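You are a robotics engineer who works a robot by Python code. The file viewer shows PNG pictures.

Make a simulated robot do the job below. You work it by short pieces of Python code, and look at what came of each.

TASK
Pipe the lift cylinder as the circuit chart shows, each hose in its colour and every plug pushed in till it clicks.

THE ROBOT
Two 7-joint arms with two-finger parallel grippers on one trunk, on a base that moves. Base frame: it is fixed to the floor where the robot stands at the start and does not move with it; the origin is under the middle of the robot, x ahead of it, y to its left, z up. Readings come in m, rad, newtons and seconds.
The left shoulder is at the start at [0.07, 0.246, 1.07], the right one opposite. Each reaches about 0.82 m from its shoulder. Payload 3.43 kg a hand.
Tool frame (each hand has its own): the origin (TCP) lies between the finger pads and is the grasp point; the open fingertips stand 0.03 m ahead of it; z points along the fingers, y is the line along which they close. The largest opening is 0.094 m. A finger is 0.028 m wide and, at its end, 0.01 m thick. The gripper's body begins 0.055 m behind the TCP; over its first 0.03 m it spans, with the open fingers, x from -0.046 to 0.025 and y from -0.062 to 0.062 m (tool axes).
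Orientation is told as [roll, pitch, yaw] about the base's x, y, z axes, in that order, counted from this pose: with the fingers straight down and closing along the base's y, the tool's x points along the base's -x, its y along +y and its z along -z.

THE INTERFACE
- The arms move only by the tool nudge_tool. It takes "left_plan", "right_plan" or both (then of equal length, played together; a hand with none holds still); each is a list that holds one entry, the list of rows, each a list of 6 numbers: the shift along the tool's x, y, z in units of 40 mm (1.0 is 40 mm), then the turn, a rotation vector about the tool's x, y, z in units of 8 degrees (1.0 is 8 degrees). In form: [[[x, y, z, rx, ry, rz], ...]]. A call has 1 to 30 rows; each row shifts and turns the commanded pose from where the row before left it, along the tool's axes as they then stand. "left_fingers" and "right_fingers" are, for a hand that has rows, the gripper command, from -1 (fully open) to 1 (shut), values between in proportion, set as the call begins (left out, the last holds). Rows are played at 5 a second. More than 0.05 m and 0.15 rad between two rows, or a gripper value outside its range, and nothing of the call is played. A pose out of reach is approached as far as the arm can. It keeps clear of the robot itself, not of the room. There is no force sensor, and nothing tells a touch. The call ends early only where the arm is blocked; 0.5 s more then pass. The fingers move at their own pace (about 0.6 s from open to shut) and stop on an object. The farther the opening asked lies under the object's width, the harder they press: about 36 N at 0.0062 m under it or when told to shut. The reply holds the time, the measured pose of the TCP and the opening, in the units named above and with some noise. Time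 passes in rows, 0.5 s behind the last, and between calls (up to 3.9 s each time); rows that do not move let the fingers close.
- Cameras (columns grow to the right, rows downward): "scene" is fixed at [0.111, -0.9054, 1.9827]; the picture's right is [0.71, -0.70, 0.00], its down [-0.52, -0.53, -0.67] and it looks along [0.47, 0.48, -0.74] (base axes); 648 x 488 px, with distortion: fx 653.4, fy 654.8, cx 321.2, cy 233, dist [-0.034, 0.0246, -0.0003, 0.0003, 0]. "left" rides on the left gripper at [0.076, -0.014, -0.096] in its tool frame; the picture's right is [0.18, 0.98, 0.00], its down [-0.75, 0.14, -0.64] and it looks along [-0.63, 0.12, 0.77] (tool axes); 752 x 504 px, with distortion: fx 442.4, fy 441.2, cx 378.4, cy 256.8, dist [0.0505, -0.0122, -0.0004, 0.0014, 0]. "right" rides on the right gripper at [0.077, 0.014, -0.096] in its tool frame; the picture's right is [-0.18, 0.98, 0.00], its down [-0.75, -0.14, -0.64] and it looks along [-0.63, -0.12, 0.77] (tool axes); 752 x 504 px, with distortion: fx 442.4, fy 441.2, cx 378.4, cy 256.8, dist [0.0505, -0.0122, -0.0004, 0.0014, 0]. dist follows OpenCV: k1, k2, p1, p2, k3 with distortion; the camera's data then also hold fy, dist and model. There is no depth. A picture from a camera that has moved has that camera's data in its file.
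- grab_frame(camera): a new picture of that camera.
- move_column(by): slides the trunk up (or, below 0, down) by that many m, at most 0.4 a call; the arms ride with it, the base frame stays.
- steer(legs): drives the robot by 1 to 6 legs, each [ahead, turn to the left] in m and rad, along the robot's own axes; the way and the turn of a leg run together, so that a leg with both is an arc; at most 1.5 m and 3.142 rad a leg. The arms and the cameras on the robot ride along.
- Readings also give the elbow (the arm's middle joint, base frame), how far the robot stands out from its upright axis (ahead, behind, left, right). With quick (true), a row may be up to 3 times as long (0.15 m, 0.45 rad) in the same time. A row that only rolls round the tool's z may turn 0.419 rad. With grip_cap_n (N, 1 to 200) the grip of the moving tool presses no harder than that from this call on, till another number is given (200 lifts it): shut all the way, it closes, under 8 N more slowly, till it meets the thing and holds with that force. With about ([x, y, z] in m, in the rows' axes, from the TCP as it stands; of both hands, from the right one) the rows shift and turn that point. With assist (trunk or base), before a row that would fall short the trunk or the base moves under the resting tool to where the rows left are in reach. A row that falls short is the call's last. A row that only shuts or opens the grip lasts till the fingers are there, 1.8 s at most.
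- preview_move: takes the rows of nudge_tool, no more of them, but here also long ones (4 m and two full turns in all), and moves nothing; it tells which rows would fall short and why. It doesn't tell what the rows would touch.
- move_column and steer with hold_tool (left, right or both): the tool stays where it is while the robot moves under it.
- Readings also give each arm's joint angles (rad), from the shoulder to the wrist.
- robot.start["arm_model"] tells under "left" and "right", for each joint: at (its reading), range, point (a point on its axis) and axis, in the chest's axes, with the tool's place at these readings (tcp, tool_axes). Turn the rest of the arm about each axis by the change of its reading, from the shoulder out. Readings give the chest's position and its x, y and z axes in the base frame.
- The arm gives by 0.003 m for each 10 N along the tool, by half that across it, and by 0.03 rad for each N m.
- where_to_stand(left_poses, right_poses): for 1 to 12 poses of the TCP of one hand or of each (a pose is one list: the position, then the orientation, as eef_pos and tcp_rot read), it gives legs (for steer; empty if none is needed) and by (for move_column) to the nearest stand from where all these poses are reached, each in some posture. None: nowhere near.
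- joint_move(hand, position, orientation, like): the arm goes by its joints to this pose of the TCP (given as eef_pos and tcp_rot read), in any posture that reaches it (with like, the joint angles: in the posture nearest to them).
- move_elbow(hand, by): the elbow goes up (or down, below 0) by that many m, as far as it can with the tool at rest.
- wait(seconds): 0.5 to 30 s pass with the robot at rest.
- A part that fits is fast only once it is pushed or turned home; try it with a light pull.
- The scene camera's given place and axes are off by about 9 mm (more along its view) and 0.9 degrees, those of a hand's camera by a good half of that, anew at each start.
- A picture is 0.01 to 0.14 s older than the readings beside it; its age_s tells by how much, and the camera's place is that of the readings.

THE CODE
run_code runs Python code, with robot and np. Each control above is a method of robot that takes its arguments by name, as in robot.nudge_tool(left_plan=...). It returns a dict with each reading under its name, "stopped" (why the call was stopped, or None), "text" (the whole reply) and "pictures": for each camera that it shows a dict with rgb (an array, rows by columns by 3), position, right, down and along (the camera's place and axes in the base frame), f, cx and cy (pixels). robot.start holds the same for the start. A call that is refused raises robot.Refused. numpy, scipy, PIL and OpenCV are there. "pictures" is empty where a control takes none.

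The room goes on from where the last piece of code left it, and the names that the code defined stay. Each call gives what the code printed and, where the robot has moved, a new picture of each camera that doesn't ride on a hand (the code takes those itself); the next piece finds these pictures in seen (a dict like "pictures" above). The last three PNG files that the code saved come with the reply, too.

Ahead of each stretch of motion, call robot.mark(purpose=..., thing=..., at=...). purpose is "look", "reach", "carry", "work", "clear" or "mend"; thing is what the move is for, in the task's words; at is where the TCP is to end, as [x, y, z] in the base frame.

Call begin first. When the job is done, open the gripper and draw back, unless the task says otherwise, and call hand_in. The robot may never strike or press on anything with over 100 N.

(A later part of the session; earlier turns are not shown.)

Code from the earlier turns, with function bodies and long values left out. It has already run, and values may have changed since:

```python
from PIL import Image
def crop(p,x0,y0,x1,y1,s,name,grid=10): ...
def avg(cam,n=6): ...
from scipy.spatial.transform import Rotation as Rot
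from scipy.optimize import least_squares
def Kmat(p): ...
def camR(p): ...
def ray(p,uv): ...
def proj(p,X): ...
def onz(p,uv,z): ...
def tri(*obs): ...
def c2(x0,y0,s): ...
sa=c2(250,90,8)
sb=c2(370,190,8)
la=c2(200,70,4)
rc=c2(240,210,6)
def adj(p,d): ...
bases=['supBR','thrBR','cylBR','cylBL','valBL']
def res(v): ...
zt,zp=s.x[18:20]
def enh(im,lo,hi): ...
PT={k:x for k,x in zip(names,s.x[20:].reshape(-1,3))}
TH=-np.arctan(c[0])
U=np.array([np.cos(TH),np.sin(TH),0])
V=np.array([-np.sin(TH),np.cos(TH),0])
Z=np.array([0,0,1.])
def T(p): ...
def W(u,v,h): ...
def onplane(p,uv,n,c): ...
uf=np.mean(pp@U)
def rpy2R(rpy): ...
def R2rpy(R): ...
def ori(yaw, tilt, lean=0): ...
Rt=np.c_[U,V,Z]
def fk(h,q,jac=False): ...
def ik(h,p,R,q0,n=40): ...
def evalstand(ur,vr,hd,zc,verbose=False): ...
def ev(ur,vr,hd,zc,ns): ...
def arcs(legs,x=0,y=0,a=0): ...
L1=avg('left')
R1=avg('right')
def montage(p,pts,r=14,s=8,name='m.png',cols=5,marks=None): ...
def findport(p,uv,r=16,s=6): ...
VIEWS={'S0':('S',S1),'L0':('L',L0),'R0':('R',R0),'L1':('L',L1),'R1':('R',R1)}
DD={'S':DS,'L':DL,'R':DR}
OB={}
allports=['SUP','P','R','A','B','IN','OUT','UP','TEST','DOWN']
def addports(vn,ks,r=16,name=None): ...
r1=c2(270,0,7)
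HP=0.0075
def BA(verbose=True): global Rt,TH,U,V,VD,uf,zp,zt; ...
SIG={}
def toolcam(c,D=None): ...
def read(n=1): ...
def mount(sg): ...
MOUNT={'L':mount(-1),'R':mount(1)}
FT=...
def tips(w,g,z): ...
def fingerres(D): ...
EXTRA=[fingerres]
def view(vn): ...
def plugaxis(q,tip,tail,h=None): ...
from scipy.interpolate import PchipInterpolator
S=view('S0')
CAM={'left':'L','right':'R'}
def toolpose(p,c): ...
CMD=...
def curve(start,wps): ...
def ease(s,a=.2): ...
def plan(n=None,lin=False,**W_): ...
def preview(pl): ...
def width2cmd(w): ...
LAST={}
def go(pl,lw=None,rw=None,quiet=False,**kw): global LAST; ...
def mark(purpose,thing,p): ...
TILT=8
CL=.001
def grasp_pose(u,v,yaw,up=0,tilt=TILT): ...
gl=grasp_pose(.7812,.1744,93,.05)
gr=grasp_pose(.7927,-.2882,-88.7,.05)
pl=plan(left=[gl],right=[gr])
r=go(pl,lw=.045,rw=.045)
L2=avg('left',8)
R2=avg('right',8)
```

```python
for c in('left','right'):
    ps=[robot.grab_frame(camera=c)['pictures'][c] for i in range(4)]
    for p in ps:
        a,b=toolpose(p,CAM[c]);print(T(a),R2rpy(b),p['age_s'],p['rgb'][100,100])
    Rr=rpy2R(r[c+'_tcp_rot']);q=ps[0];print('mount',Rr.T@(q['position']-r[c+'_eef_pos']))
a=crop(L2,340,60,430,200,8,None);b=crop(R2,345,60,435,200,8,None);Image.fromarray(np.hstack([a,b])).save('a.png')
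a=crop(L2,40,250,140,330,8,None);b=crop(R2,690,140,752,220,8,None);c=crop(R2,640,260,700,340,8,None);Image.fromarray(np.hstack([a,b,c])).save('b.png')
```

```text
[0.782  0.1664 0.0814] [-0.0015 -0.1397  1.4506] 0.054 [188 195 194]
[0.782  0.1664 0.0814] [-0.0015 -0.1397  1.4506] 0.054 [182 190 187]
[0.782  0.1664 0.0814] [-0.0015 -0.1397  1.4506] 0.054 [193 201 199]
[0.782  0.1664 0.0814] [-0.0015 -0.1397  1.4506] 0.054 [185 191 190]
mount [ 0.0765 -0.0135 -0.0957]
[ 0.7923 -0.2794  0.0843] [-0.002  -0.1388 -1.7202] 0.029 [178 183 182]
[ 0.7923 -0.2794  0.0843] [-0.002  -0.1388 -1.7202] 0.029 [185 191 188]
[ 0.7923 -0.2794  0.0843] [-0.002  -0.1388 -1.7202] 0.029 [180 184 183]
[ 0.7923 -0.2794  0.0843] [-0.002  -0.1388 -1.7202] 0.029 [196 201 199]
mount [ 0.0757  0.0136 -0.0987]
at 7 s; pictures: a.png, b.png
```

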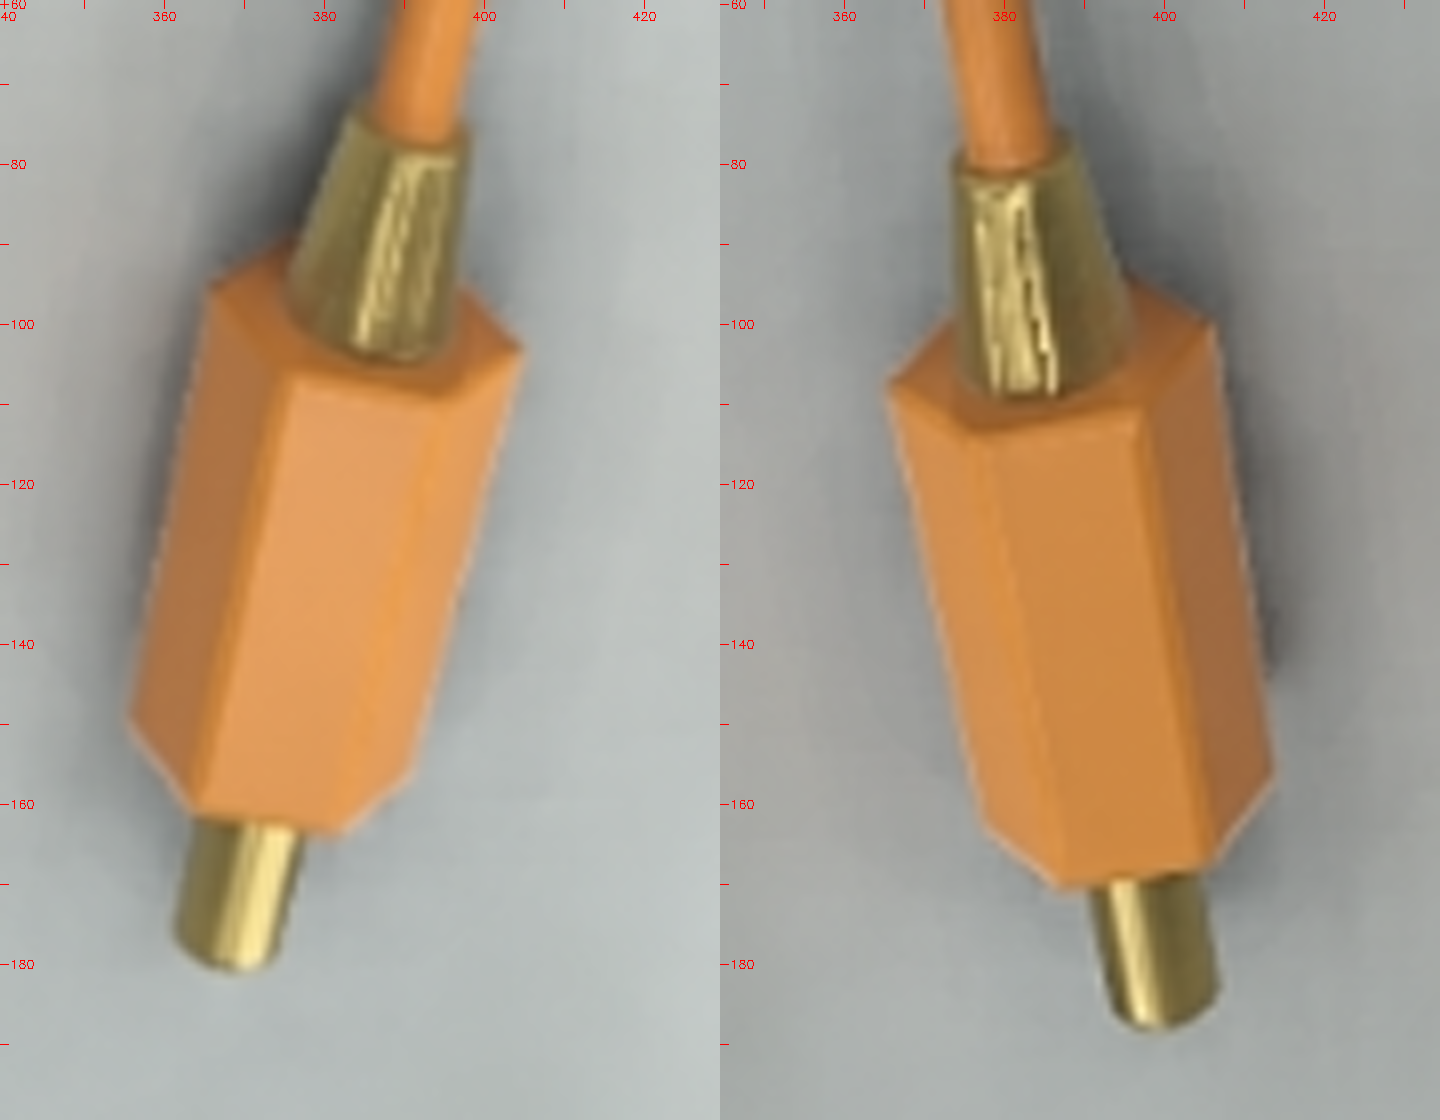

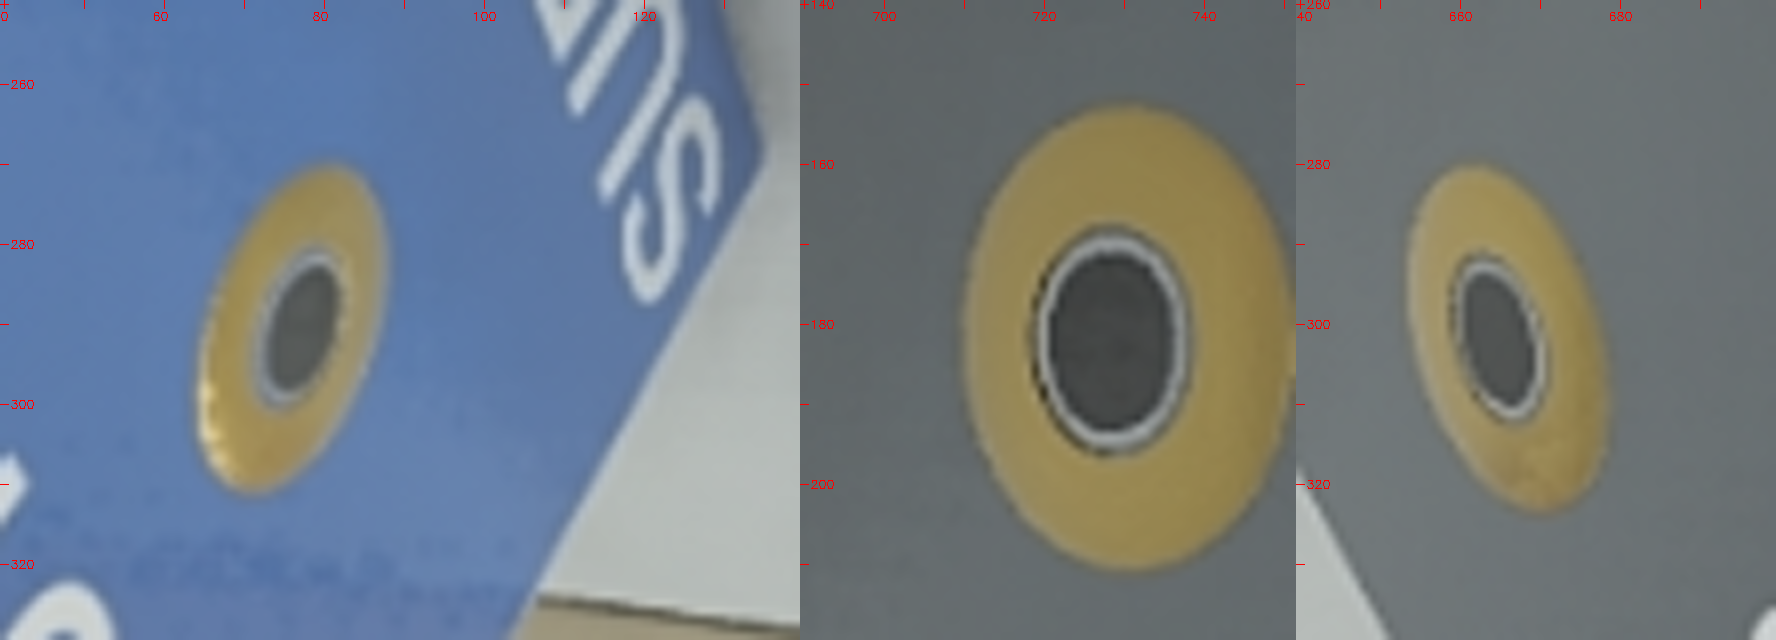

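```python
HIST={'left':[],'right':[]}
def setpose(p,c,pos,R):
    q=dict(p);q['position']=pos+R@MOUNT[c][0];q['right'],q['down'],q['along']=(R@MOUNT[c][1]).T;return q
def look(h,n=6,free=True):
    p=avg(h,n);c=CAM[h];a,b=toolpose(p,c);a2=np.array(LAST[h+'_eef_pos']);b2=rpy2R(LAST[h+'_tcp_rot'])
    pos=(a+a2)/2;R=Rot.from_matrix([b,b2]).mean().as_matrix()
    e=np.r_[pos-CMD[h][0],Rot.from_matrix(R@CMD[h][1].T).as_rotvec()]
    if free:HIST[h].append(e)
    print(h,'meas-cmd mm',(e[:3]@Rt*1000).round(1),'deg',np.degrees(e[3:]@Rt).round(2))
    q=setpose(p,c,pos,R);q['tool']=(pos,R);q['cmd']=CMD[h];return q
L2=look('left');R2=look('right')
VIEWS['L2']=('L',L2);VIEWS['R2']=('R',R2)
def hexpts(Rr,Lb,roll=0):
    an=np.radians([180,120,60,0])+roll
    return np.array([[x,Rr*np.cos(a),Rr*np.sin(a)] for x in(-Lb/2,Lb/2) for a in an])
l2=c2(340,60,8);r2=c2(345-90,60,8)
HX={'L2':np.array([l2(*p) for p in[(208,293),(288,378),(440,398),(524,350),(127,715),(194,815),(340,836),(413,772)]]),
'R2':np.array([r2(*p) for p in[(886,385),(975,432),(1138,418),(1215,326),(984,822),(1058,890),(1210,866),(1275,775)]])}
def fittable(q,uv,x0,dims=None):
    def f(x):
        Rr,Lb=x[3:5] if dims is None else dims
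        X=hexpts(Rr,Lb)@Rot.from_euler('z',TH+x[2]).as_matrix().T+W(x[0],x[1],Rr*.866);return (proj(q,X)-uv).ravel()
    s_=least_squares(f,np.r_[x0,[.008,.026] if dims is None else []],x_scale=.01);return s_.x,np.abs(s_.fun).max()
for vn,k,yw in(('L2','o1L',93),('R2','o1R',-89)):
    x,e=fittable(view(vn),HX[vn],np.r_[T(PT[k])[:2],np.radians(yw)]);print(k,x,np.degrees(x[2]),e,T(PT[k]))
    OB[(vn,k)]=proj(view(vn),W(x[0],x[1],x[3]*.866));SIG[(vn,k)]=.7
for vn,k,uv in(('L2','SUP',c2(40,250,8)(301,328)),('R2','TEST',c2(590,140,8)(1112,343)),('R2','DOWN',c2(640-162,260,8)(1498,338))):
    OB[(vn,k)]=np.array(uv);print(k,uv,proj(view(vn),PT[k]));SIG[(vn,k)]=.6
```

```text
left meas-cmd mm [ 0.7  0.1 -0.9] deg [ 0.07 -0.01 -0.16]
right meas-cmd mm [-0.1  0.9  0.5] deg [ 0.01  0.17 -0.17]
o1L [0.7861 0.1725 1.6019 0.0078 0.0253] 91.78405846559866 1.0916012197997702 [0.7812 0.1742 0.0075]
o1R [ 0.7963 -0.2856 -1.5559  0.0078  0.0256] -89.14860678399714 1.2069428186316031 [ 0.7927 -0.2881  0.0075]
SUP (77.1875, 290.5625) [ 85.8829 294.3026]
TEST (728.5625, 182.4375) [717.4767 189.7797]
DOWN (664.8125, 301.8125) [657.2907 306.5853]
at 7 s; pictures: none, as the robot has not moved
```

```python
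import inspect
HP=.0069
SV=np.array([.0007]*3+[.0015]*3)
def BA(verbose=True):
    global zt,zp,TH,U,V,uf,VD,Rt,S
    ns=sorted({k for (_,k) in OB if sum(1 for (_,k2) in OB if k2==k)>1});vs=[v for v in VIEWS if VIEWS[v][0]!='S']
    ix={k:i for i,k in enumerate(ns)};per={v:[k for (v2,k) in OB if v2==v and k in ix] for v in VIEWS};nv=len(vs)
    sg={v:np.array([[SIG.get((v,k),.35 if k in allports else .8)] for k in per[v]]) for v in VIEWS};ob={v:np.array([OB[(v,k)] for k in per[v]]) for v in VIEWS}
    def res(x,det=False):
        D={c:x[6*i:6*i+6] for i,c in enumerate('SLR')};zt_,zp_,th,uf_=x[18:22];E=x[22:22+6*nv].reshape(-1,6);X=x[22+6*nv:].reshape(-1,3);r=[];dd={}
        for v,(c,p) in VIEWS.items():
            if not per[v]:continue
            q=adj(p,D[c]+(E[vs.index(v)] if c!='S' else 0))
            e=np.atleast_2d(proj(q,X[[ix[k] for k in per[v]]]))-ob[v];dd[v]=e;r.append((e/sg[v]).ravel())
        if det:return dd
        for k in ns:
            x_=X[ix[k]]
            if k in allports:r.append([(x_[2]-zp_)/.0001,(x_[0]*np.cos(th)+x_[1]*np.sin(th)-uf_)/.0002])
            elif k in bases:r.append([(x_[2]-zt_)/.001])
            elif k[0] in'kob' and k!='knob':r.append([(x_[2]-zt_-HP)/.0003])
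        r.append(D['S']/np.array([.005,.005,.009,.009,.009,.009]))
        for c in'LR':r.append(D[c]/np.array([.003,.003,.004,.005,.005,.005]))
        r.append((E/SV).ravel())
        for f in EXTRA:r.append(f(D))
        return np.concatenate(r)
    s_=least_squares(res,np.r_[DD['S'],DD['L'],DD['R'],zt,zp,TH,uf,np.array([VD.get(v,np.zeros(6)) for v in vs]).ravel(),np.array([PT[k] for k in ns]).ravel()],x_scale=.01,loss='soft_l1',f_scale=2,max_nfev=15)
    x=s_.x
    for i,c in enumerate('SLR'):DD[c]=x[6*i:6*i+6]
    zt,zp,TH,uf=x[18:22];U=np.array([np.cos(TH),np.sin(TH),0]);V=np.array([-np.sin(TH),np.cos(TH),0]);Rt=np.c_[U,V,Z]
    VD=dict(zip(vs,x[22:22+6*nv].reshape(-1,6)));S=view('S0')
    for k,p in zip(ns,x[22+6*nv:].reshape(-1,3)):PT[k]=p
    sd=np.sqrt(np.diag(np.linalg.inv(s_.jac.T@s_.jac)))
    print('cost',round(s_.cost,1),'zt,zp,uf',np.array([zt,zp,uf]),np.degrees(TH).round(2),'sd',sd[18:22])
    for i,c in enumerate('SLR'):print(c,DD[c],'sd',sd[6*i:6*i+6])
    print('finger res',fingerres(DD).round(1))
    if verbose:
        for v,e in res(x,True).items():print(v,np.abs(e).max().round(2),per[v][np.abs(e).max(1).argmax()],VD.get(v))
        for k in ns:print(k,T(PT[k]),end='; ')
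        print()
BA()
for vn,k,yw in(('L2','o1L',93),('R2','o1R',-89)):
    x,e=fittable(view(vn),HX[vn],np.r_[T(PT[k])[:2],np.radians(yw)]);print(k,x,np.degrees(x[2]),e,T(PT[k]))
print(T(onplane(view('R2'),c2(590,140,8)(1130,104),U,uf))-T(onplane(view('R2'),c2(590,140,8)(1130,571),U,uf)),T(onplane(view('R2'),c2(590,140,8)(1112,252),U,uf))-T(onplane(view('R2'),c2(590,140,8)(1112,432),U,uf)))
print('cyl corner',T(onz(view('R2'),(610.5,262),zt)),'sup corner',T(onz(view('L2'),(135,269),zt)),T(onz(view('L2'),(100,148),zt)))
```

```text
cost 18.0 zt,zp,uf [0.8212 0.8712 0.9039] -9.76 sd [0.0011 0.001  0.0019 0.0008]
S [ 0.0011  0.0041 -0.0121 -0.014  -0.0035  0.0004] sd [0.0042 0.0044 0.0038 0.0029 0.0027 0.0026]
L [-0.0015 -0.002  -0.0032 -0.0036 -0.0107  0.0016] sd [0.0005 0.0004 0.001  0.0025 0.0023 0.0017]
R [-0.0032 -0.0032  0.0037  0.0133  0.0071  0.001 ] sd [0.0004 0.0004 0.0009 0.0021 0.0021 0.0018]
finger res [-0.3 -0.1  0.   0.  -1.   0.4  0.7 -0.1 -1.1  0.4  0.1  0.  -0.4  0.   0.8 -0.  -0.1]
S0 0.91 valBL None
L0 0.42 valBL [-0.0003  0.      0.      0.0001 -0.0007 -0.0006]
R0 0.38 kR [ 0.0005 -0.0004  0.0001  0.0014  0.0014 -0.0001]
L1 0.27 SUP [ 0.0002  0.0003 -0.     -0.0006  0.      0.0007]
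R1 0.33 kR [-0.0001  0.0002  0.0002 -0.0005 -0.0004 -0.0001]
L2 0.1 o1L [ 0.0002  0.0001  0.     -0.0001  0.0002  0.0001]
R2 0.06 TEST [-0.      0.0001  0.0001 -0.0002 -0.      0.    ]
A [0.9039 0.0625 0.05  ]; B [0.9039 0.0186 0.05  ]; DOWN [ 0.9039 -0.3658  0.05  ]; IN [ 0.9039 -0.086   0.05  ]; OUT [ 0.9039 -0.1339  0.05  ]; P [0.9039 0.1505 0.05  ]; R [0.9039 0.1065 0.05  ]; SUP [0.9039 0.2642 0.05  ]; TEST [ 0.9039 -0.2999  0.05  ]; UP [ 0.9039 -0.2339  0.05  ]; cylBL [ 0.9069 -0.2058  0.    ]; cylBR [ 0.9067 -0.3937  0.0001]; kL [0.6346 0.1571 0.0069]; kR [ 0.6341 -0.2667  0.0069]; knob [ 0.939  -0.11    0.1095]; o1L [0.7852 0.1754 0.0069]; o1R [ 0.7961 -0.288   0.0069]; o2L [0.66   0.0694 0.0069]; o2R [ 0.6596 -0.3944  0.0069]; supBR [0.9071 0.2209 0.    ]; thrBR [ 0.9063 -0.1591  0.0005]; valBL [ 0.9066  0.178  -0.0001]; 
o1L [0.7852 0.1754 1.6029 0.0079 0.0255] 91.83679259559644 1.106651727574814 [0.7852 0.1754 0.0069]
o1R [ 0.7961 -0.288  -1.5563  0.0079  0.0258] -89.17130153755991 1.2185302605963102 [ 0.7961 -0.288   0.0069]
[ 0.      0.0151 -0.0114] [ 0.      0.0059 -0.0044]
cyl corner [ 0.9063 -0.396   0.    ] sup corner [0.9061 0.3102 0.    ] [0.9058 0.2215 0.    ]
at 7 s; pictures: none, as the robot has not moved
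```

```python
def sync(h,vn):
    c,p=VIEWS[vn];CMD[h]=toolpose(adj(p,VD.get(vn,np.zeros(6))),c)
sync('left','L2');sync('right','R2')
gl=grasp_pose(.7852,.1754,91.8);gr=grasp_pose(.7961,-.288,-89.2)
print((gl[0]-CMD['left'][0])@Rt,(gr[0]-CMD['right'][0])@Rt)
pl=plan(n=4,left=[gl],right=[gr]);preview(pl)
mark('reach','orange hose plugs',gl[0])
go(pl)
L3=look('left');R3=look('right')
crop(L3,260,100,520,340,4,'a.png',20);crop(R3,260,100,520,340,4,'b.png',20)
```

```text
[ 0.0035  0.0006 -0.0523] [ 0.0035 -0.0008 -0.0537]
4 rows: every row is in reach
left t 8.4 at [0.7853 0.1668 0.0344] err mm [-0.2 -0.6  1.8] rot err deg [-0.2  -0.18  0.04] w 0.0451 q [2.525, -0.218, -0.01, 1.845, 0.288, -0.812, 1.93]
right t 8.4 at [ 0.7974 -0.2797  0.0307] err mm [ 1.5  0.3 -1.9] rot err deg [ 0.04 -0.23  0.1 ] w 0.0446 q [2.143, 0.578, 0.735, 1.695, -0.827, -1.377, 2.73]
left meas-cmd mm [0.3 0.2 1.5] deg [-0.2  -0.16  0.08]
right meas-cmd mm [ 1.4  0.3 -2. ] deg [ 0.08 -0.17  0.06]
at 8 s; pictures: scene, a.png, b.png
```

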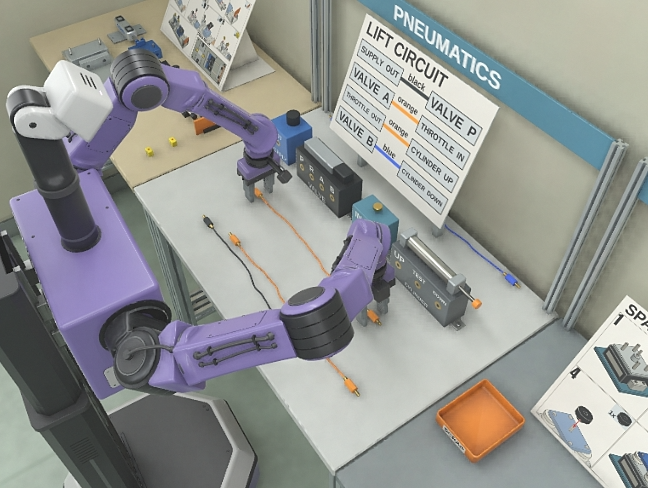

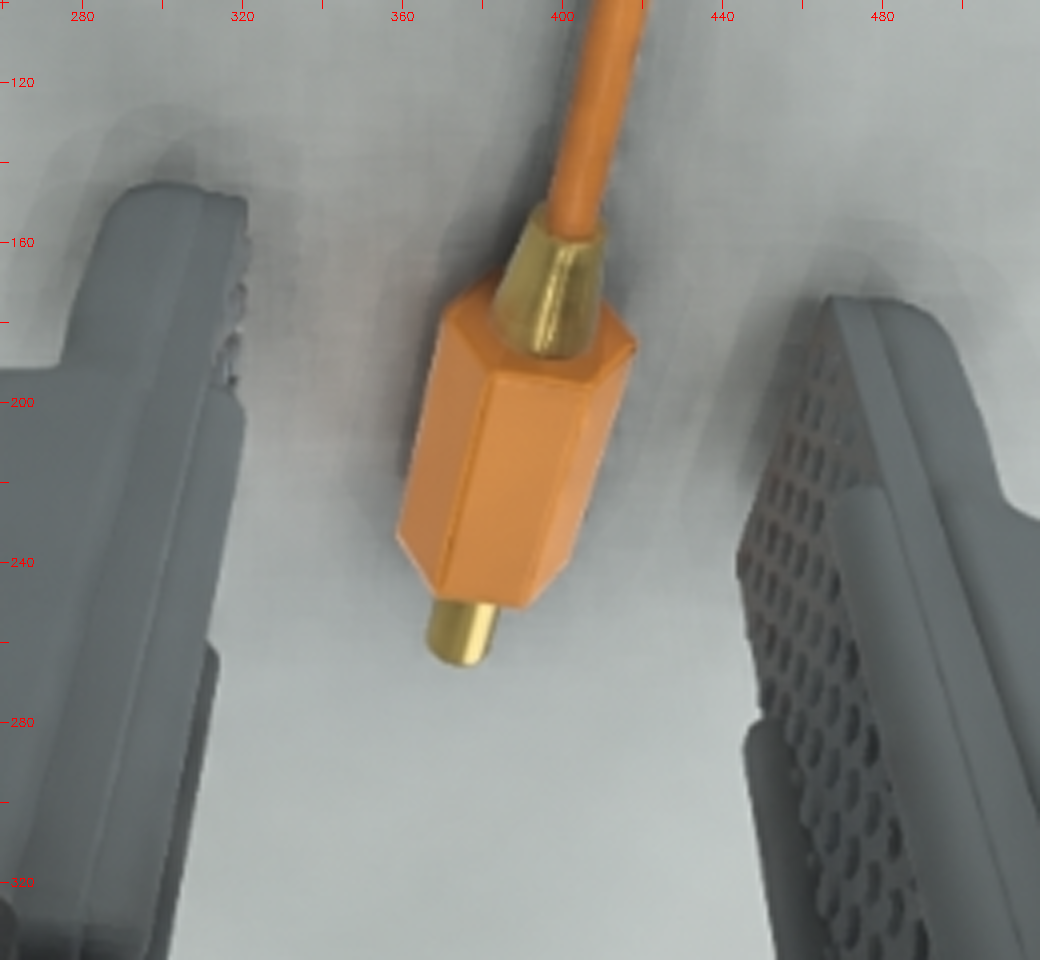

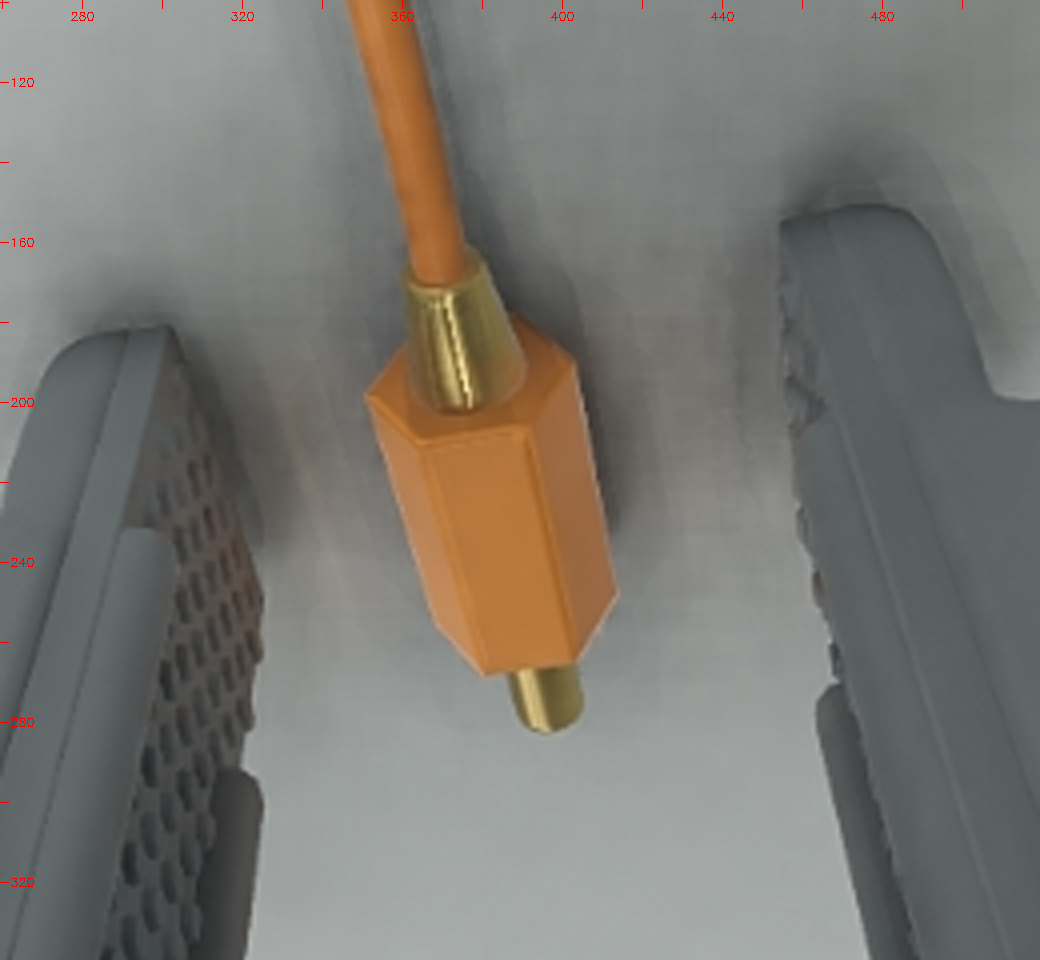

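```python
k4=c2(260,100,4)
HX['L3']=np.array([k4(*p) for p in[(442,317),(491,376),(591,383),(636,346),(397,538),(438,597),(527,607),(569,561)]])
HX['R3']=np.array([k4(*p) for p in[(367,397),(419,444),(528,428),(575,362),(436,624),(482,675),(576,662),(618,595)]])
VIEWS['L3']=('L',L3);VIEWS['R3']=('R',R3)
for vn,k,yw in(('L3','o1L',92),('R3','o1R',-89)):
    x,e=fittable(view(vn),HX[vn],np.r_[T(PT[k])[:2],np.radians(yw)]);print(k,x,np.degrees(x[2]),e,T(PT[k]))
    OB[(vn,k)]=proj(view(vn),W(x[0],x[1],x[3]*.866));SIG[(vn,k)]=.7
BA(False)
for vn,k,h in(('L3','o1L','left'),('R3','o1R','right')):
    c,p=VIEWS[vn];tp,tR=toolpose(adj(p,VD[vn]),c);print(VD[vn],T(tp),'plug in tool',tR.T@(PT[k]-tp))
```

```text
o1L [0.7848 0.1754 1.6071 0.0078 0.0256] 92.08266220496714 1.844983976563725 [0.7852 0.1754 0.0069]
o1R [ 0.7968 -0.2865 -1.5514  0.0078  0.0257] -88.88767013483661 0.604829523338168 [ 0.7961 -0.288   0.0069]
cost 18.9 zt,zp,uf [0.8207 0.8708 0.904 ] -9.73 sd [0.0009 0.0008 0.0018 0.0007]
S [ 0.0011  0.0043 -0.0124 -0.0139 -0.0035 -0.0001] sd [0.0042 0.0045 0.0037 0.0029 0.0027 0.0025]
L [-0.0016 -0.002  -0.003  -0.0033 -0.0101  0.0014] sd [0.0005 0.0004 0.0009 0.0024 0.0022 0.0017]
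R [-0.0032 -0.0032  0.0038  0.0136  0.0074  0.0008] sd [0.0004 0.0004 0.0009 0.002  0.002  0.0018]
finger res [-0.3 -0.1  0.   0.  -1.   0.4  0.8 -0.  -1.2  0.4  0.   0.  -0.4  0.   0.9 -0.  -0.1]
[-0.0002 -0.0001 -0.      0.     -0.0001 -0.    ] [0.786  0.1672 0.0346] plug in tool [-0.0043  0.0007  0.0285]
[-0.0002  0.0006  0.0001 -0.0004 -0.0001 -0.    ] [ 0.797  -0.2804  0.0316] plug in tool [-0.0042 -0.001   0.0256]
at 8 s; pictures: none, as the robot has not moved
```

```python
sync('left','L3');sync('right','R3')
gl=(CMD['left'][0]+np.array([0,0,-.0018]),CMD['left'][1]);gr=(CMD['right'][0]+np.array([0,0,.0005]),CMD['right'][1])
pl=plan(n=3,left=[gl],right=[gr])
go(pl,lw=0,rw=0)
L4=look('left');R4=look('right')
crop(L4,310,130,470,310,6,'a.png',10);crop(R4,310,130,470,310,6,'b.png',10)
```

```text
left t 9.7 at [0.7857 0.1664 0.0344] err mm [-0.3 -0.8  1.6] rot err deg [-0.   -0.01 -0.04] w 0.0145 q [2.522, -0.218, -0.01, 1.843, 0.288, -0.812, 1.93]
right t 9.7 at [ 0.7982 -0.2829  0.0325] err mm [ 1.2 -2.4  0.4] rot err deg [-0.02  0.05  0.08] w 0.0142 q [2.143, 0.578, 0.735, 1.691, -0.824, -1.379, 2.724]
left meas-cmd mm [ 0.2 -0.   1.4] deg [0.   0.   0.01]
right meas-cmd mm [ 0.8 -2.2  0.8] deg [-0.03  0.02  0.06]
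at 10 s; pictures: scene, a.png, b.png
```

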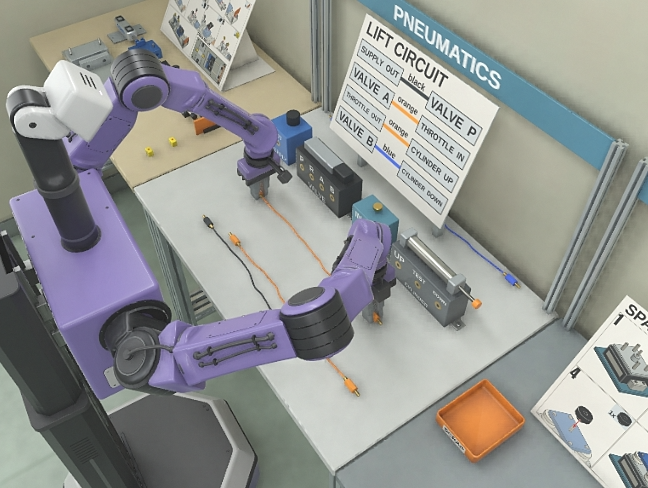

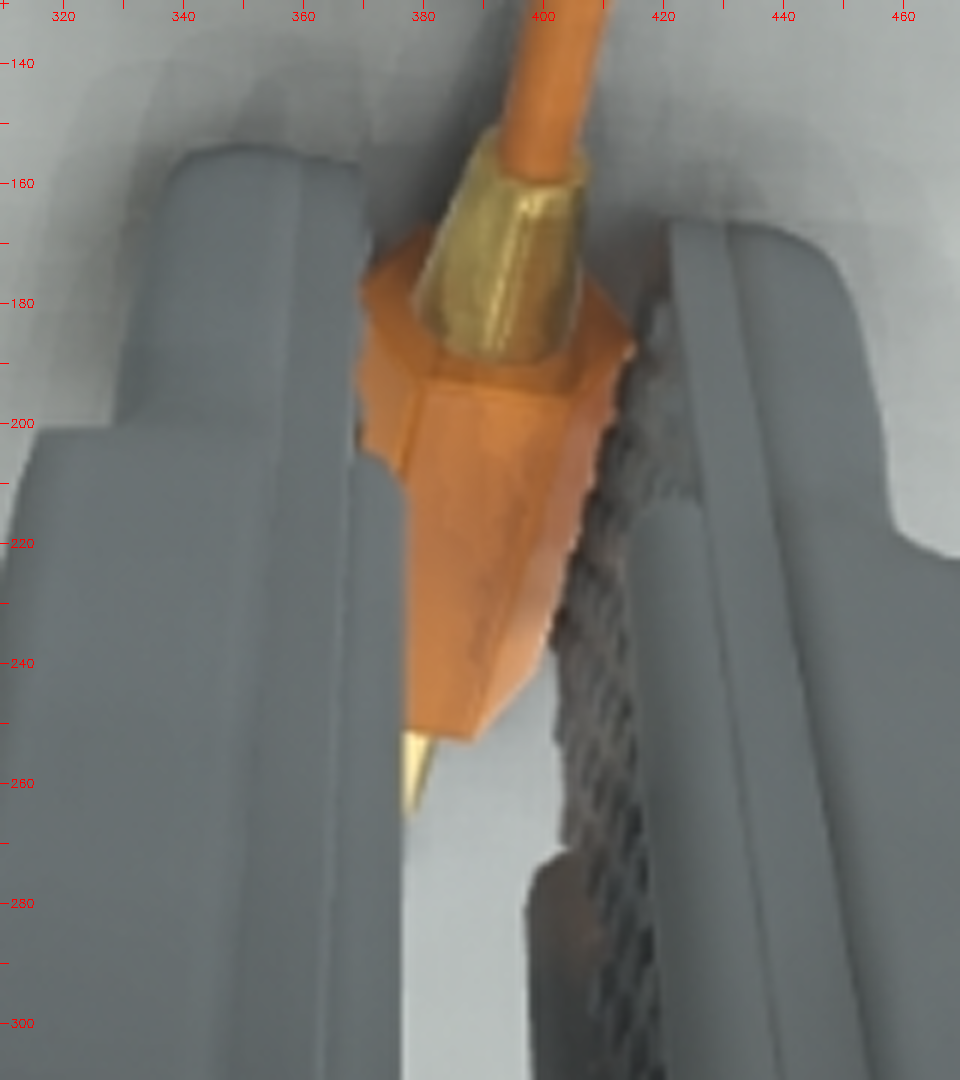

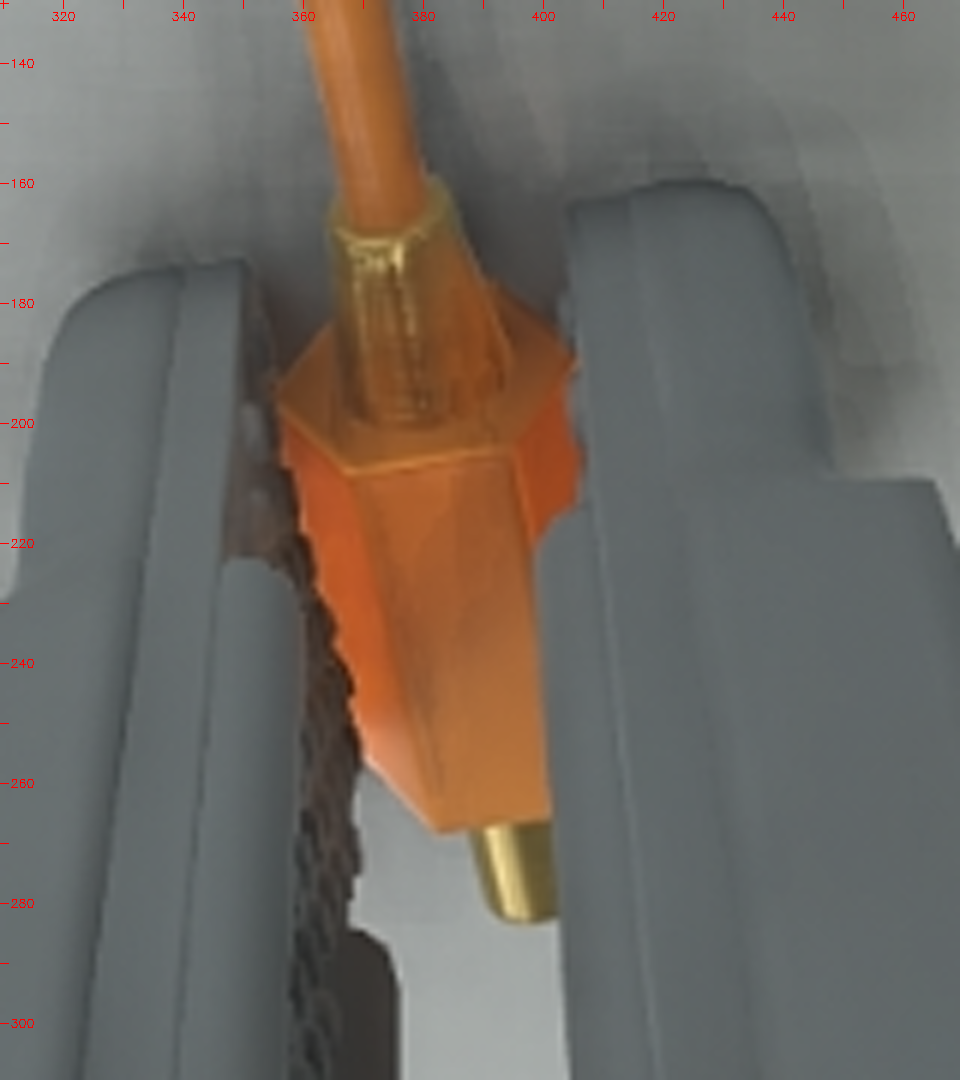

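```python
Rb=Rot.from_euler('z',-.2295).as_matrix();ob=np.array([.2738,-.0775,1.07])
for h,qq in(('left',[[2.655,-0.211,0.002,1.859,0.319,-0.955,1.984],[2.525,-0.218,-0.01,1.845,0.288,-0.812,1.93],[2.522,-0.218,-0.01,1.843,0.288,-0.812,1.93]]),('right',[[2.262,0.592,0.747,1.714,-0.702,-1.492,2.73],[2.143,0.578,0.735,1.695,-0.827,-1.377,2.73],[2.143,0.578,0.735,1.691,-0.824,-1.379,2.724]])):
    for q in qq:print(h,T(Rb@fk(h,q)[0]+ob))
k6=c2(310,130,6)
def plugmodel(x):
    # x: centre in tool (3), pitch, yaw, roll ; nominal pin direction = horizontal at TILT
    Rn=ori(0,TILT).T@Rt
    return x[:3],Rn@Rot.from_euler('ZYX',[x[4],x[3],x[5]]).as_matrix()
def fithand(c,pts,prior=None):
    q=toolcam(c);H=hexpts(.0079,.0257);idx=list(pts);uv=np.array([pts[i] for i in idx])
    def f(x):
        p,R=plugmodel(x);r=[((proj(q,H[idx]@R.T+p)-uv)/.6).ravel(),[x[1]/.0004,x[4]/.02,x[3]/.1,x[5]/.3]]
        return np.concatenate(r)
    s_=least_squares(f,np.array([-.004,0,.026,0,0,0]),x_scale=.01);x=s_.x;sd=np.sqrt(np.diag(np.linalg.inv(s_.jac.T@s_.jac)))
    p,R=plugmodel(x);print(c,'centre',p,'pitch,yaw,roll',np.degrees(x[3:]).round(1),'sd',sd,'res',np.abs(s_.fun).max().round(1),'tip',p+R[:,0]*.027);return x
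fithand('L',{0:k6(360,284),1:k6(420,383),2:k6(577,393),3:k6(636,345),6:k6(472,742),7:k6(542,668)})
fithand('R',{0:k6(274,390),1:k6(350,473),2:k6(510,450),3:k6(577,358),4:k6(362,758),5:k6(440,832)})
fithand('L',dict(enumerate(HX['L3'])));fithand('R',dict(enumerate(HX['R3'])))
print(LAST['text'])
```

```text
left [0.7812 0.1661 0.086 ]
left [0.7859 0.1669 0.0351]
left [0.7861 0.1667 0.0342]
right [ 0.7911 -0.2788  0.0866]
right [ 0.7958 -0.2801  0.0319]
right [ 0.7966 -0.2808  0.0324]
L centre [-0.0059  0.0003  0.0304] pitch,yaw,roll [-2.7 -0.5  1. ] sd [0.0008 0.0002 0.0012 0.0136 0.0063 0.0172] res 2.6 tip [-0.0328  0.0001  0.0329]
R centre [-0.0046 -0.0001  0.0262] pitch,yaw,roll [-3.1 -0.5  0.8] sd [0.0008 0.0002 0.0011 0.0127 0.006  0.016 ] res 2.5 tip [-0.0315 -0.0003  0.0285]
L centre [-0.0051  0.0008  0.0297] pitch,yaw,roll [-0.9 -0.  -1.4] sd [0.0007 0.0002 0.001  0.011  0.0054 0.0136] res 2.5 tip [-0.0319  0.0007  0.033 ]
R centre [-0.0039 -0.0009  0.0252] pitch,yaw,roll [-0.4  0.3  0.1] sd [0.0007 0.0001 0.0009 0.0102 0.005  0.0125] res 2.2 tip [-0.0307 -0.0007  0.0288]
time: 9.7
left_eef_pos: [0.8025, 0.0312, 0.8551]
left_tcp_rot: [-0.003, -0.136, 1.433]
left_width: 0.0145
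left_joint angles: [2.522, -0.218, -0.01, 1.843, 0.288, -0.812, 1.93]
left_elbow: [0.5675, 0.0428, 1.2831]
right_eef_pos: [0.7389, -0.4137, 0.8532]
right_tcp_rot: [0.002, -0.139, -1.725]
right_width: 0.0142
right_joint angles: [2.143, 0.578, 0.735, 1.691, -0.824, -1.379, 2.724]
right_elbow: [0.4718, -0.5247, 1.1905]
left joints allow a turn about the tool's z of: [6.109, -0.349]
right joints allow a turn about the tool's z of: [1.222, -6.109]
trunk travel left (down, up): [-0.65, 0.19]
robot x, y, heading: [0.2738, -0.077, -0.229]
stands out: [0.581, 0.272, 0.311, 0.468]
chest position: [0.2736, -0.0784, 1.0701]
chest axes: [[0.9738, -0.2275, 0.0003], [0.2275, 0.9738, 0.0002], [-0.0003, -0.0001, 1.0]]
at 10 s; pictures: none, as the robot has not moved
```

```python
def fkpose(h,r=None):
    r=r or LAST;p,R,_=fk(h,r[h+'_joint angles']);return BASE[1]@p+BASE[0],BASE[1]@R
BASE=(ob,Rb)
mark('mend','orange hose plug',CMD['left'][0]+[0,0,-.0025])
pl=plan(n=2,left=[(CMD['left'][0]+np.array([0,0,-.0025]),CMD['left'][1])])
go(pl,lw=.022);print(T(fkpose('left')[0]))
pl=plan(n=1,left=[CMD['left']])
L5=look('left');crop(L5,310,130,470,310,6,'a.png',10)
```

```text
left t 10.5 at [0.788  0.1663 0.0308] err mm [ 2.1 -0.9  0.5] rot err deg [-0.   -0.01 -0.04] w 0.0226 q [2.515, -0.22, -0.012, 1.841, 0.288, -0.803, 1.929]
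[0.7869 0.1668 0.0318]
left meas-cmd mm [ 1.6 -1.1  0.5] deg [ 0.02 -0.08 -0.07]
at 11 s; pictures: scene, a.png
```

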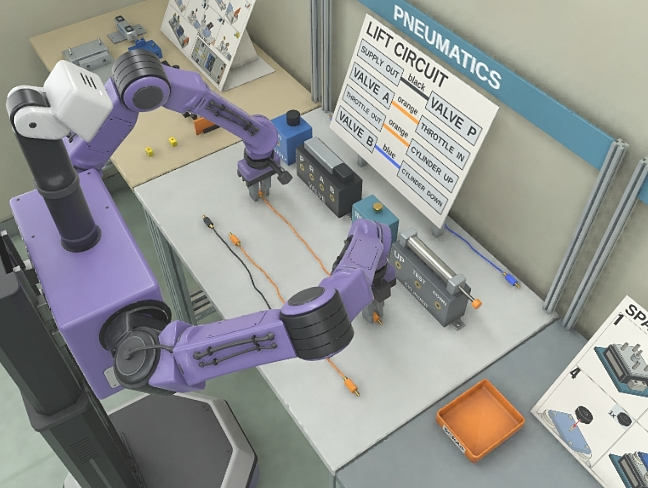

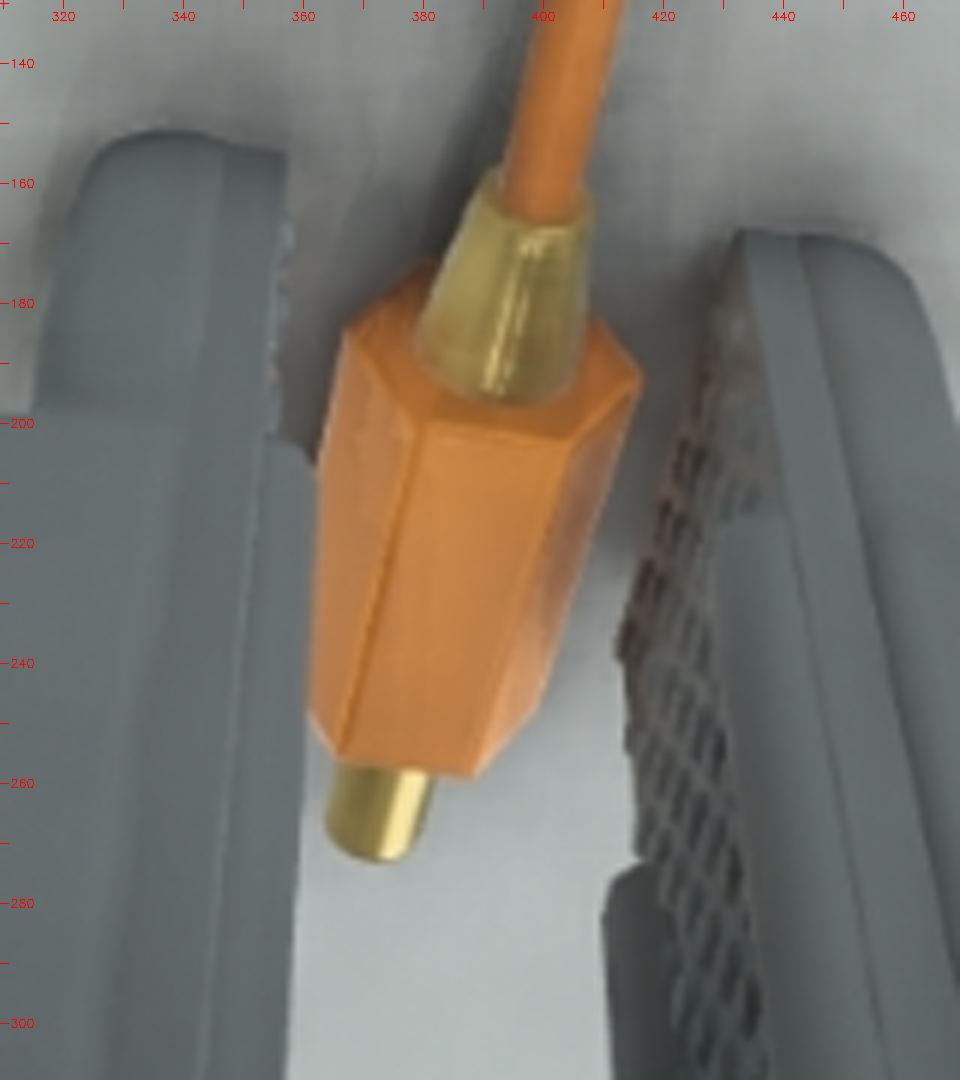

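```python
HX['L5']=np.array([k6(*p) for p in[(343,333),(415,428),(567,441),(643,380),(308,712),(340,760),(475,777),(535,715)]])
xl=fithand('L',{i:HX['L5'][i] for i in(0,1,2,3,5,6,7)})
go(plan(n=1,left=[CMD['left']]),lw=0)
TIP={'left':np.array([-.031,0,.0295]),'right':np.array([-.031,0,.0285])}
def ins_pose(h,port,gap,dv=0,dh=0,R=None):
    R=ori(0,TILT) if R is None else R
    t=T(PT[port]);return W(uf-gap,t[1]+dv,zp-zt+dh)-R@TIP[h],R
gl=ins_pose('left','A',.012);gr=ins_pose('right','IN',.05,dv=-.085,dh=.005)
def lifted(h,du,dv,dh,dyaw):return CMD[h][0]+du*U+dv*V+dh*Z,Rot.from_euler('z',np.radians(dyaw)).as_matrix()@CMD[h][1]
pl=plan(left=[lifted('left',0,-.012,.03,-6),gl],right=[lifted('right',0,.012,.03,6),gr]);preview(pl)
mark('carry','orange hose to VALVE A',gl[0])
go(pl)
L6=look('left');R6=look('right')
for h in CMD:print(h,T(CMD[h][0]),T(fkpose(h)[0]))
crop(L6,0,0,752,420,2,'a.png',20);crop(R6,0,0,752,420,2,'b.png',20);crop(L6,310,150,470,330,6,'c.png',10)
```

```text
L centre [-0.0063  0.0001  0.0267] pitch,yaw,roll [-2.1  0.   0.2] sd [0.0008 0.0002 0.001  0.0124 0.0058 0.0153] res 1.7 tip [-0.0331  0.0001  0.0295]
left t 11.1 at [0.7861 0.1653 0.0311] err mm [ 0.1 -1.8  0.8] rot err deg [ 0.05  0.21 -0.12] w 0.0145 q [2.515, -0.218, -0.01, 1.841, 0.288, -0.806, 1.929]
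15 rows: every row is in reach
left t 14.7 at [0.8578 0.0616 0.0744] err mm [ 0.6 -0.7 -0.6] rot err deg [-0.06  0.09  0.15] w 0.0145 q [2.402, 0.038, 0.377, 1.559, -0.208, -0.934, 0.857]
right t 14.7 at [ 0.8197 -0.1719  0.0794] err mm [ 0.3 -0.8  0.4] rot err deg [ 0.    0.04 -0.01] w 0.0142 q [1.957, 0.539, 1.145, 1.653, -0.939, -1.492, 1.412]
left meas-cmd mm [ 0.6 -0.  -1.3] deg [-0.03  0.1   0.18]
right meas-cmd mm [ 0.6 -0.9  0.1] deg [-0.06  0.05 -0.06]
left [0.8572 0.0623 0.075 ] [0.8568 0.0626 0.0756]
right [ 0.8194 -0.1712  0.079 ] [ 0.8189 -0.1711  0.0801]
at 15 s; pictures: scene, a.png, b.png, c.png
```

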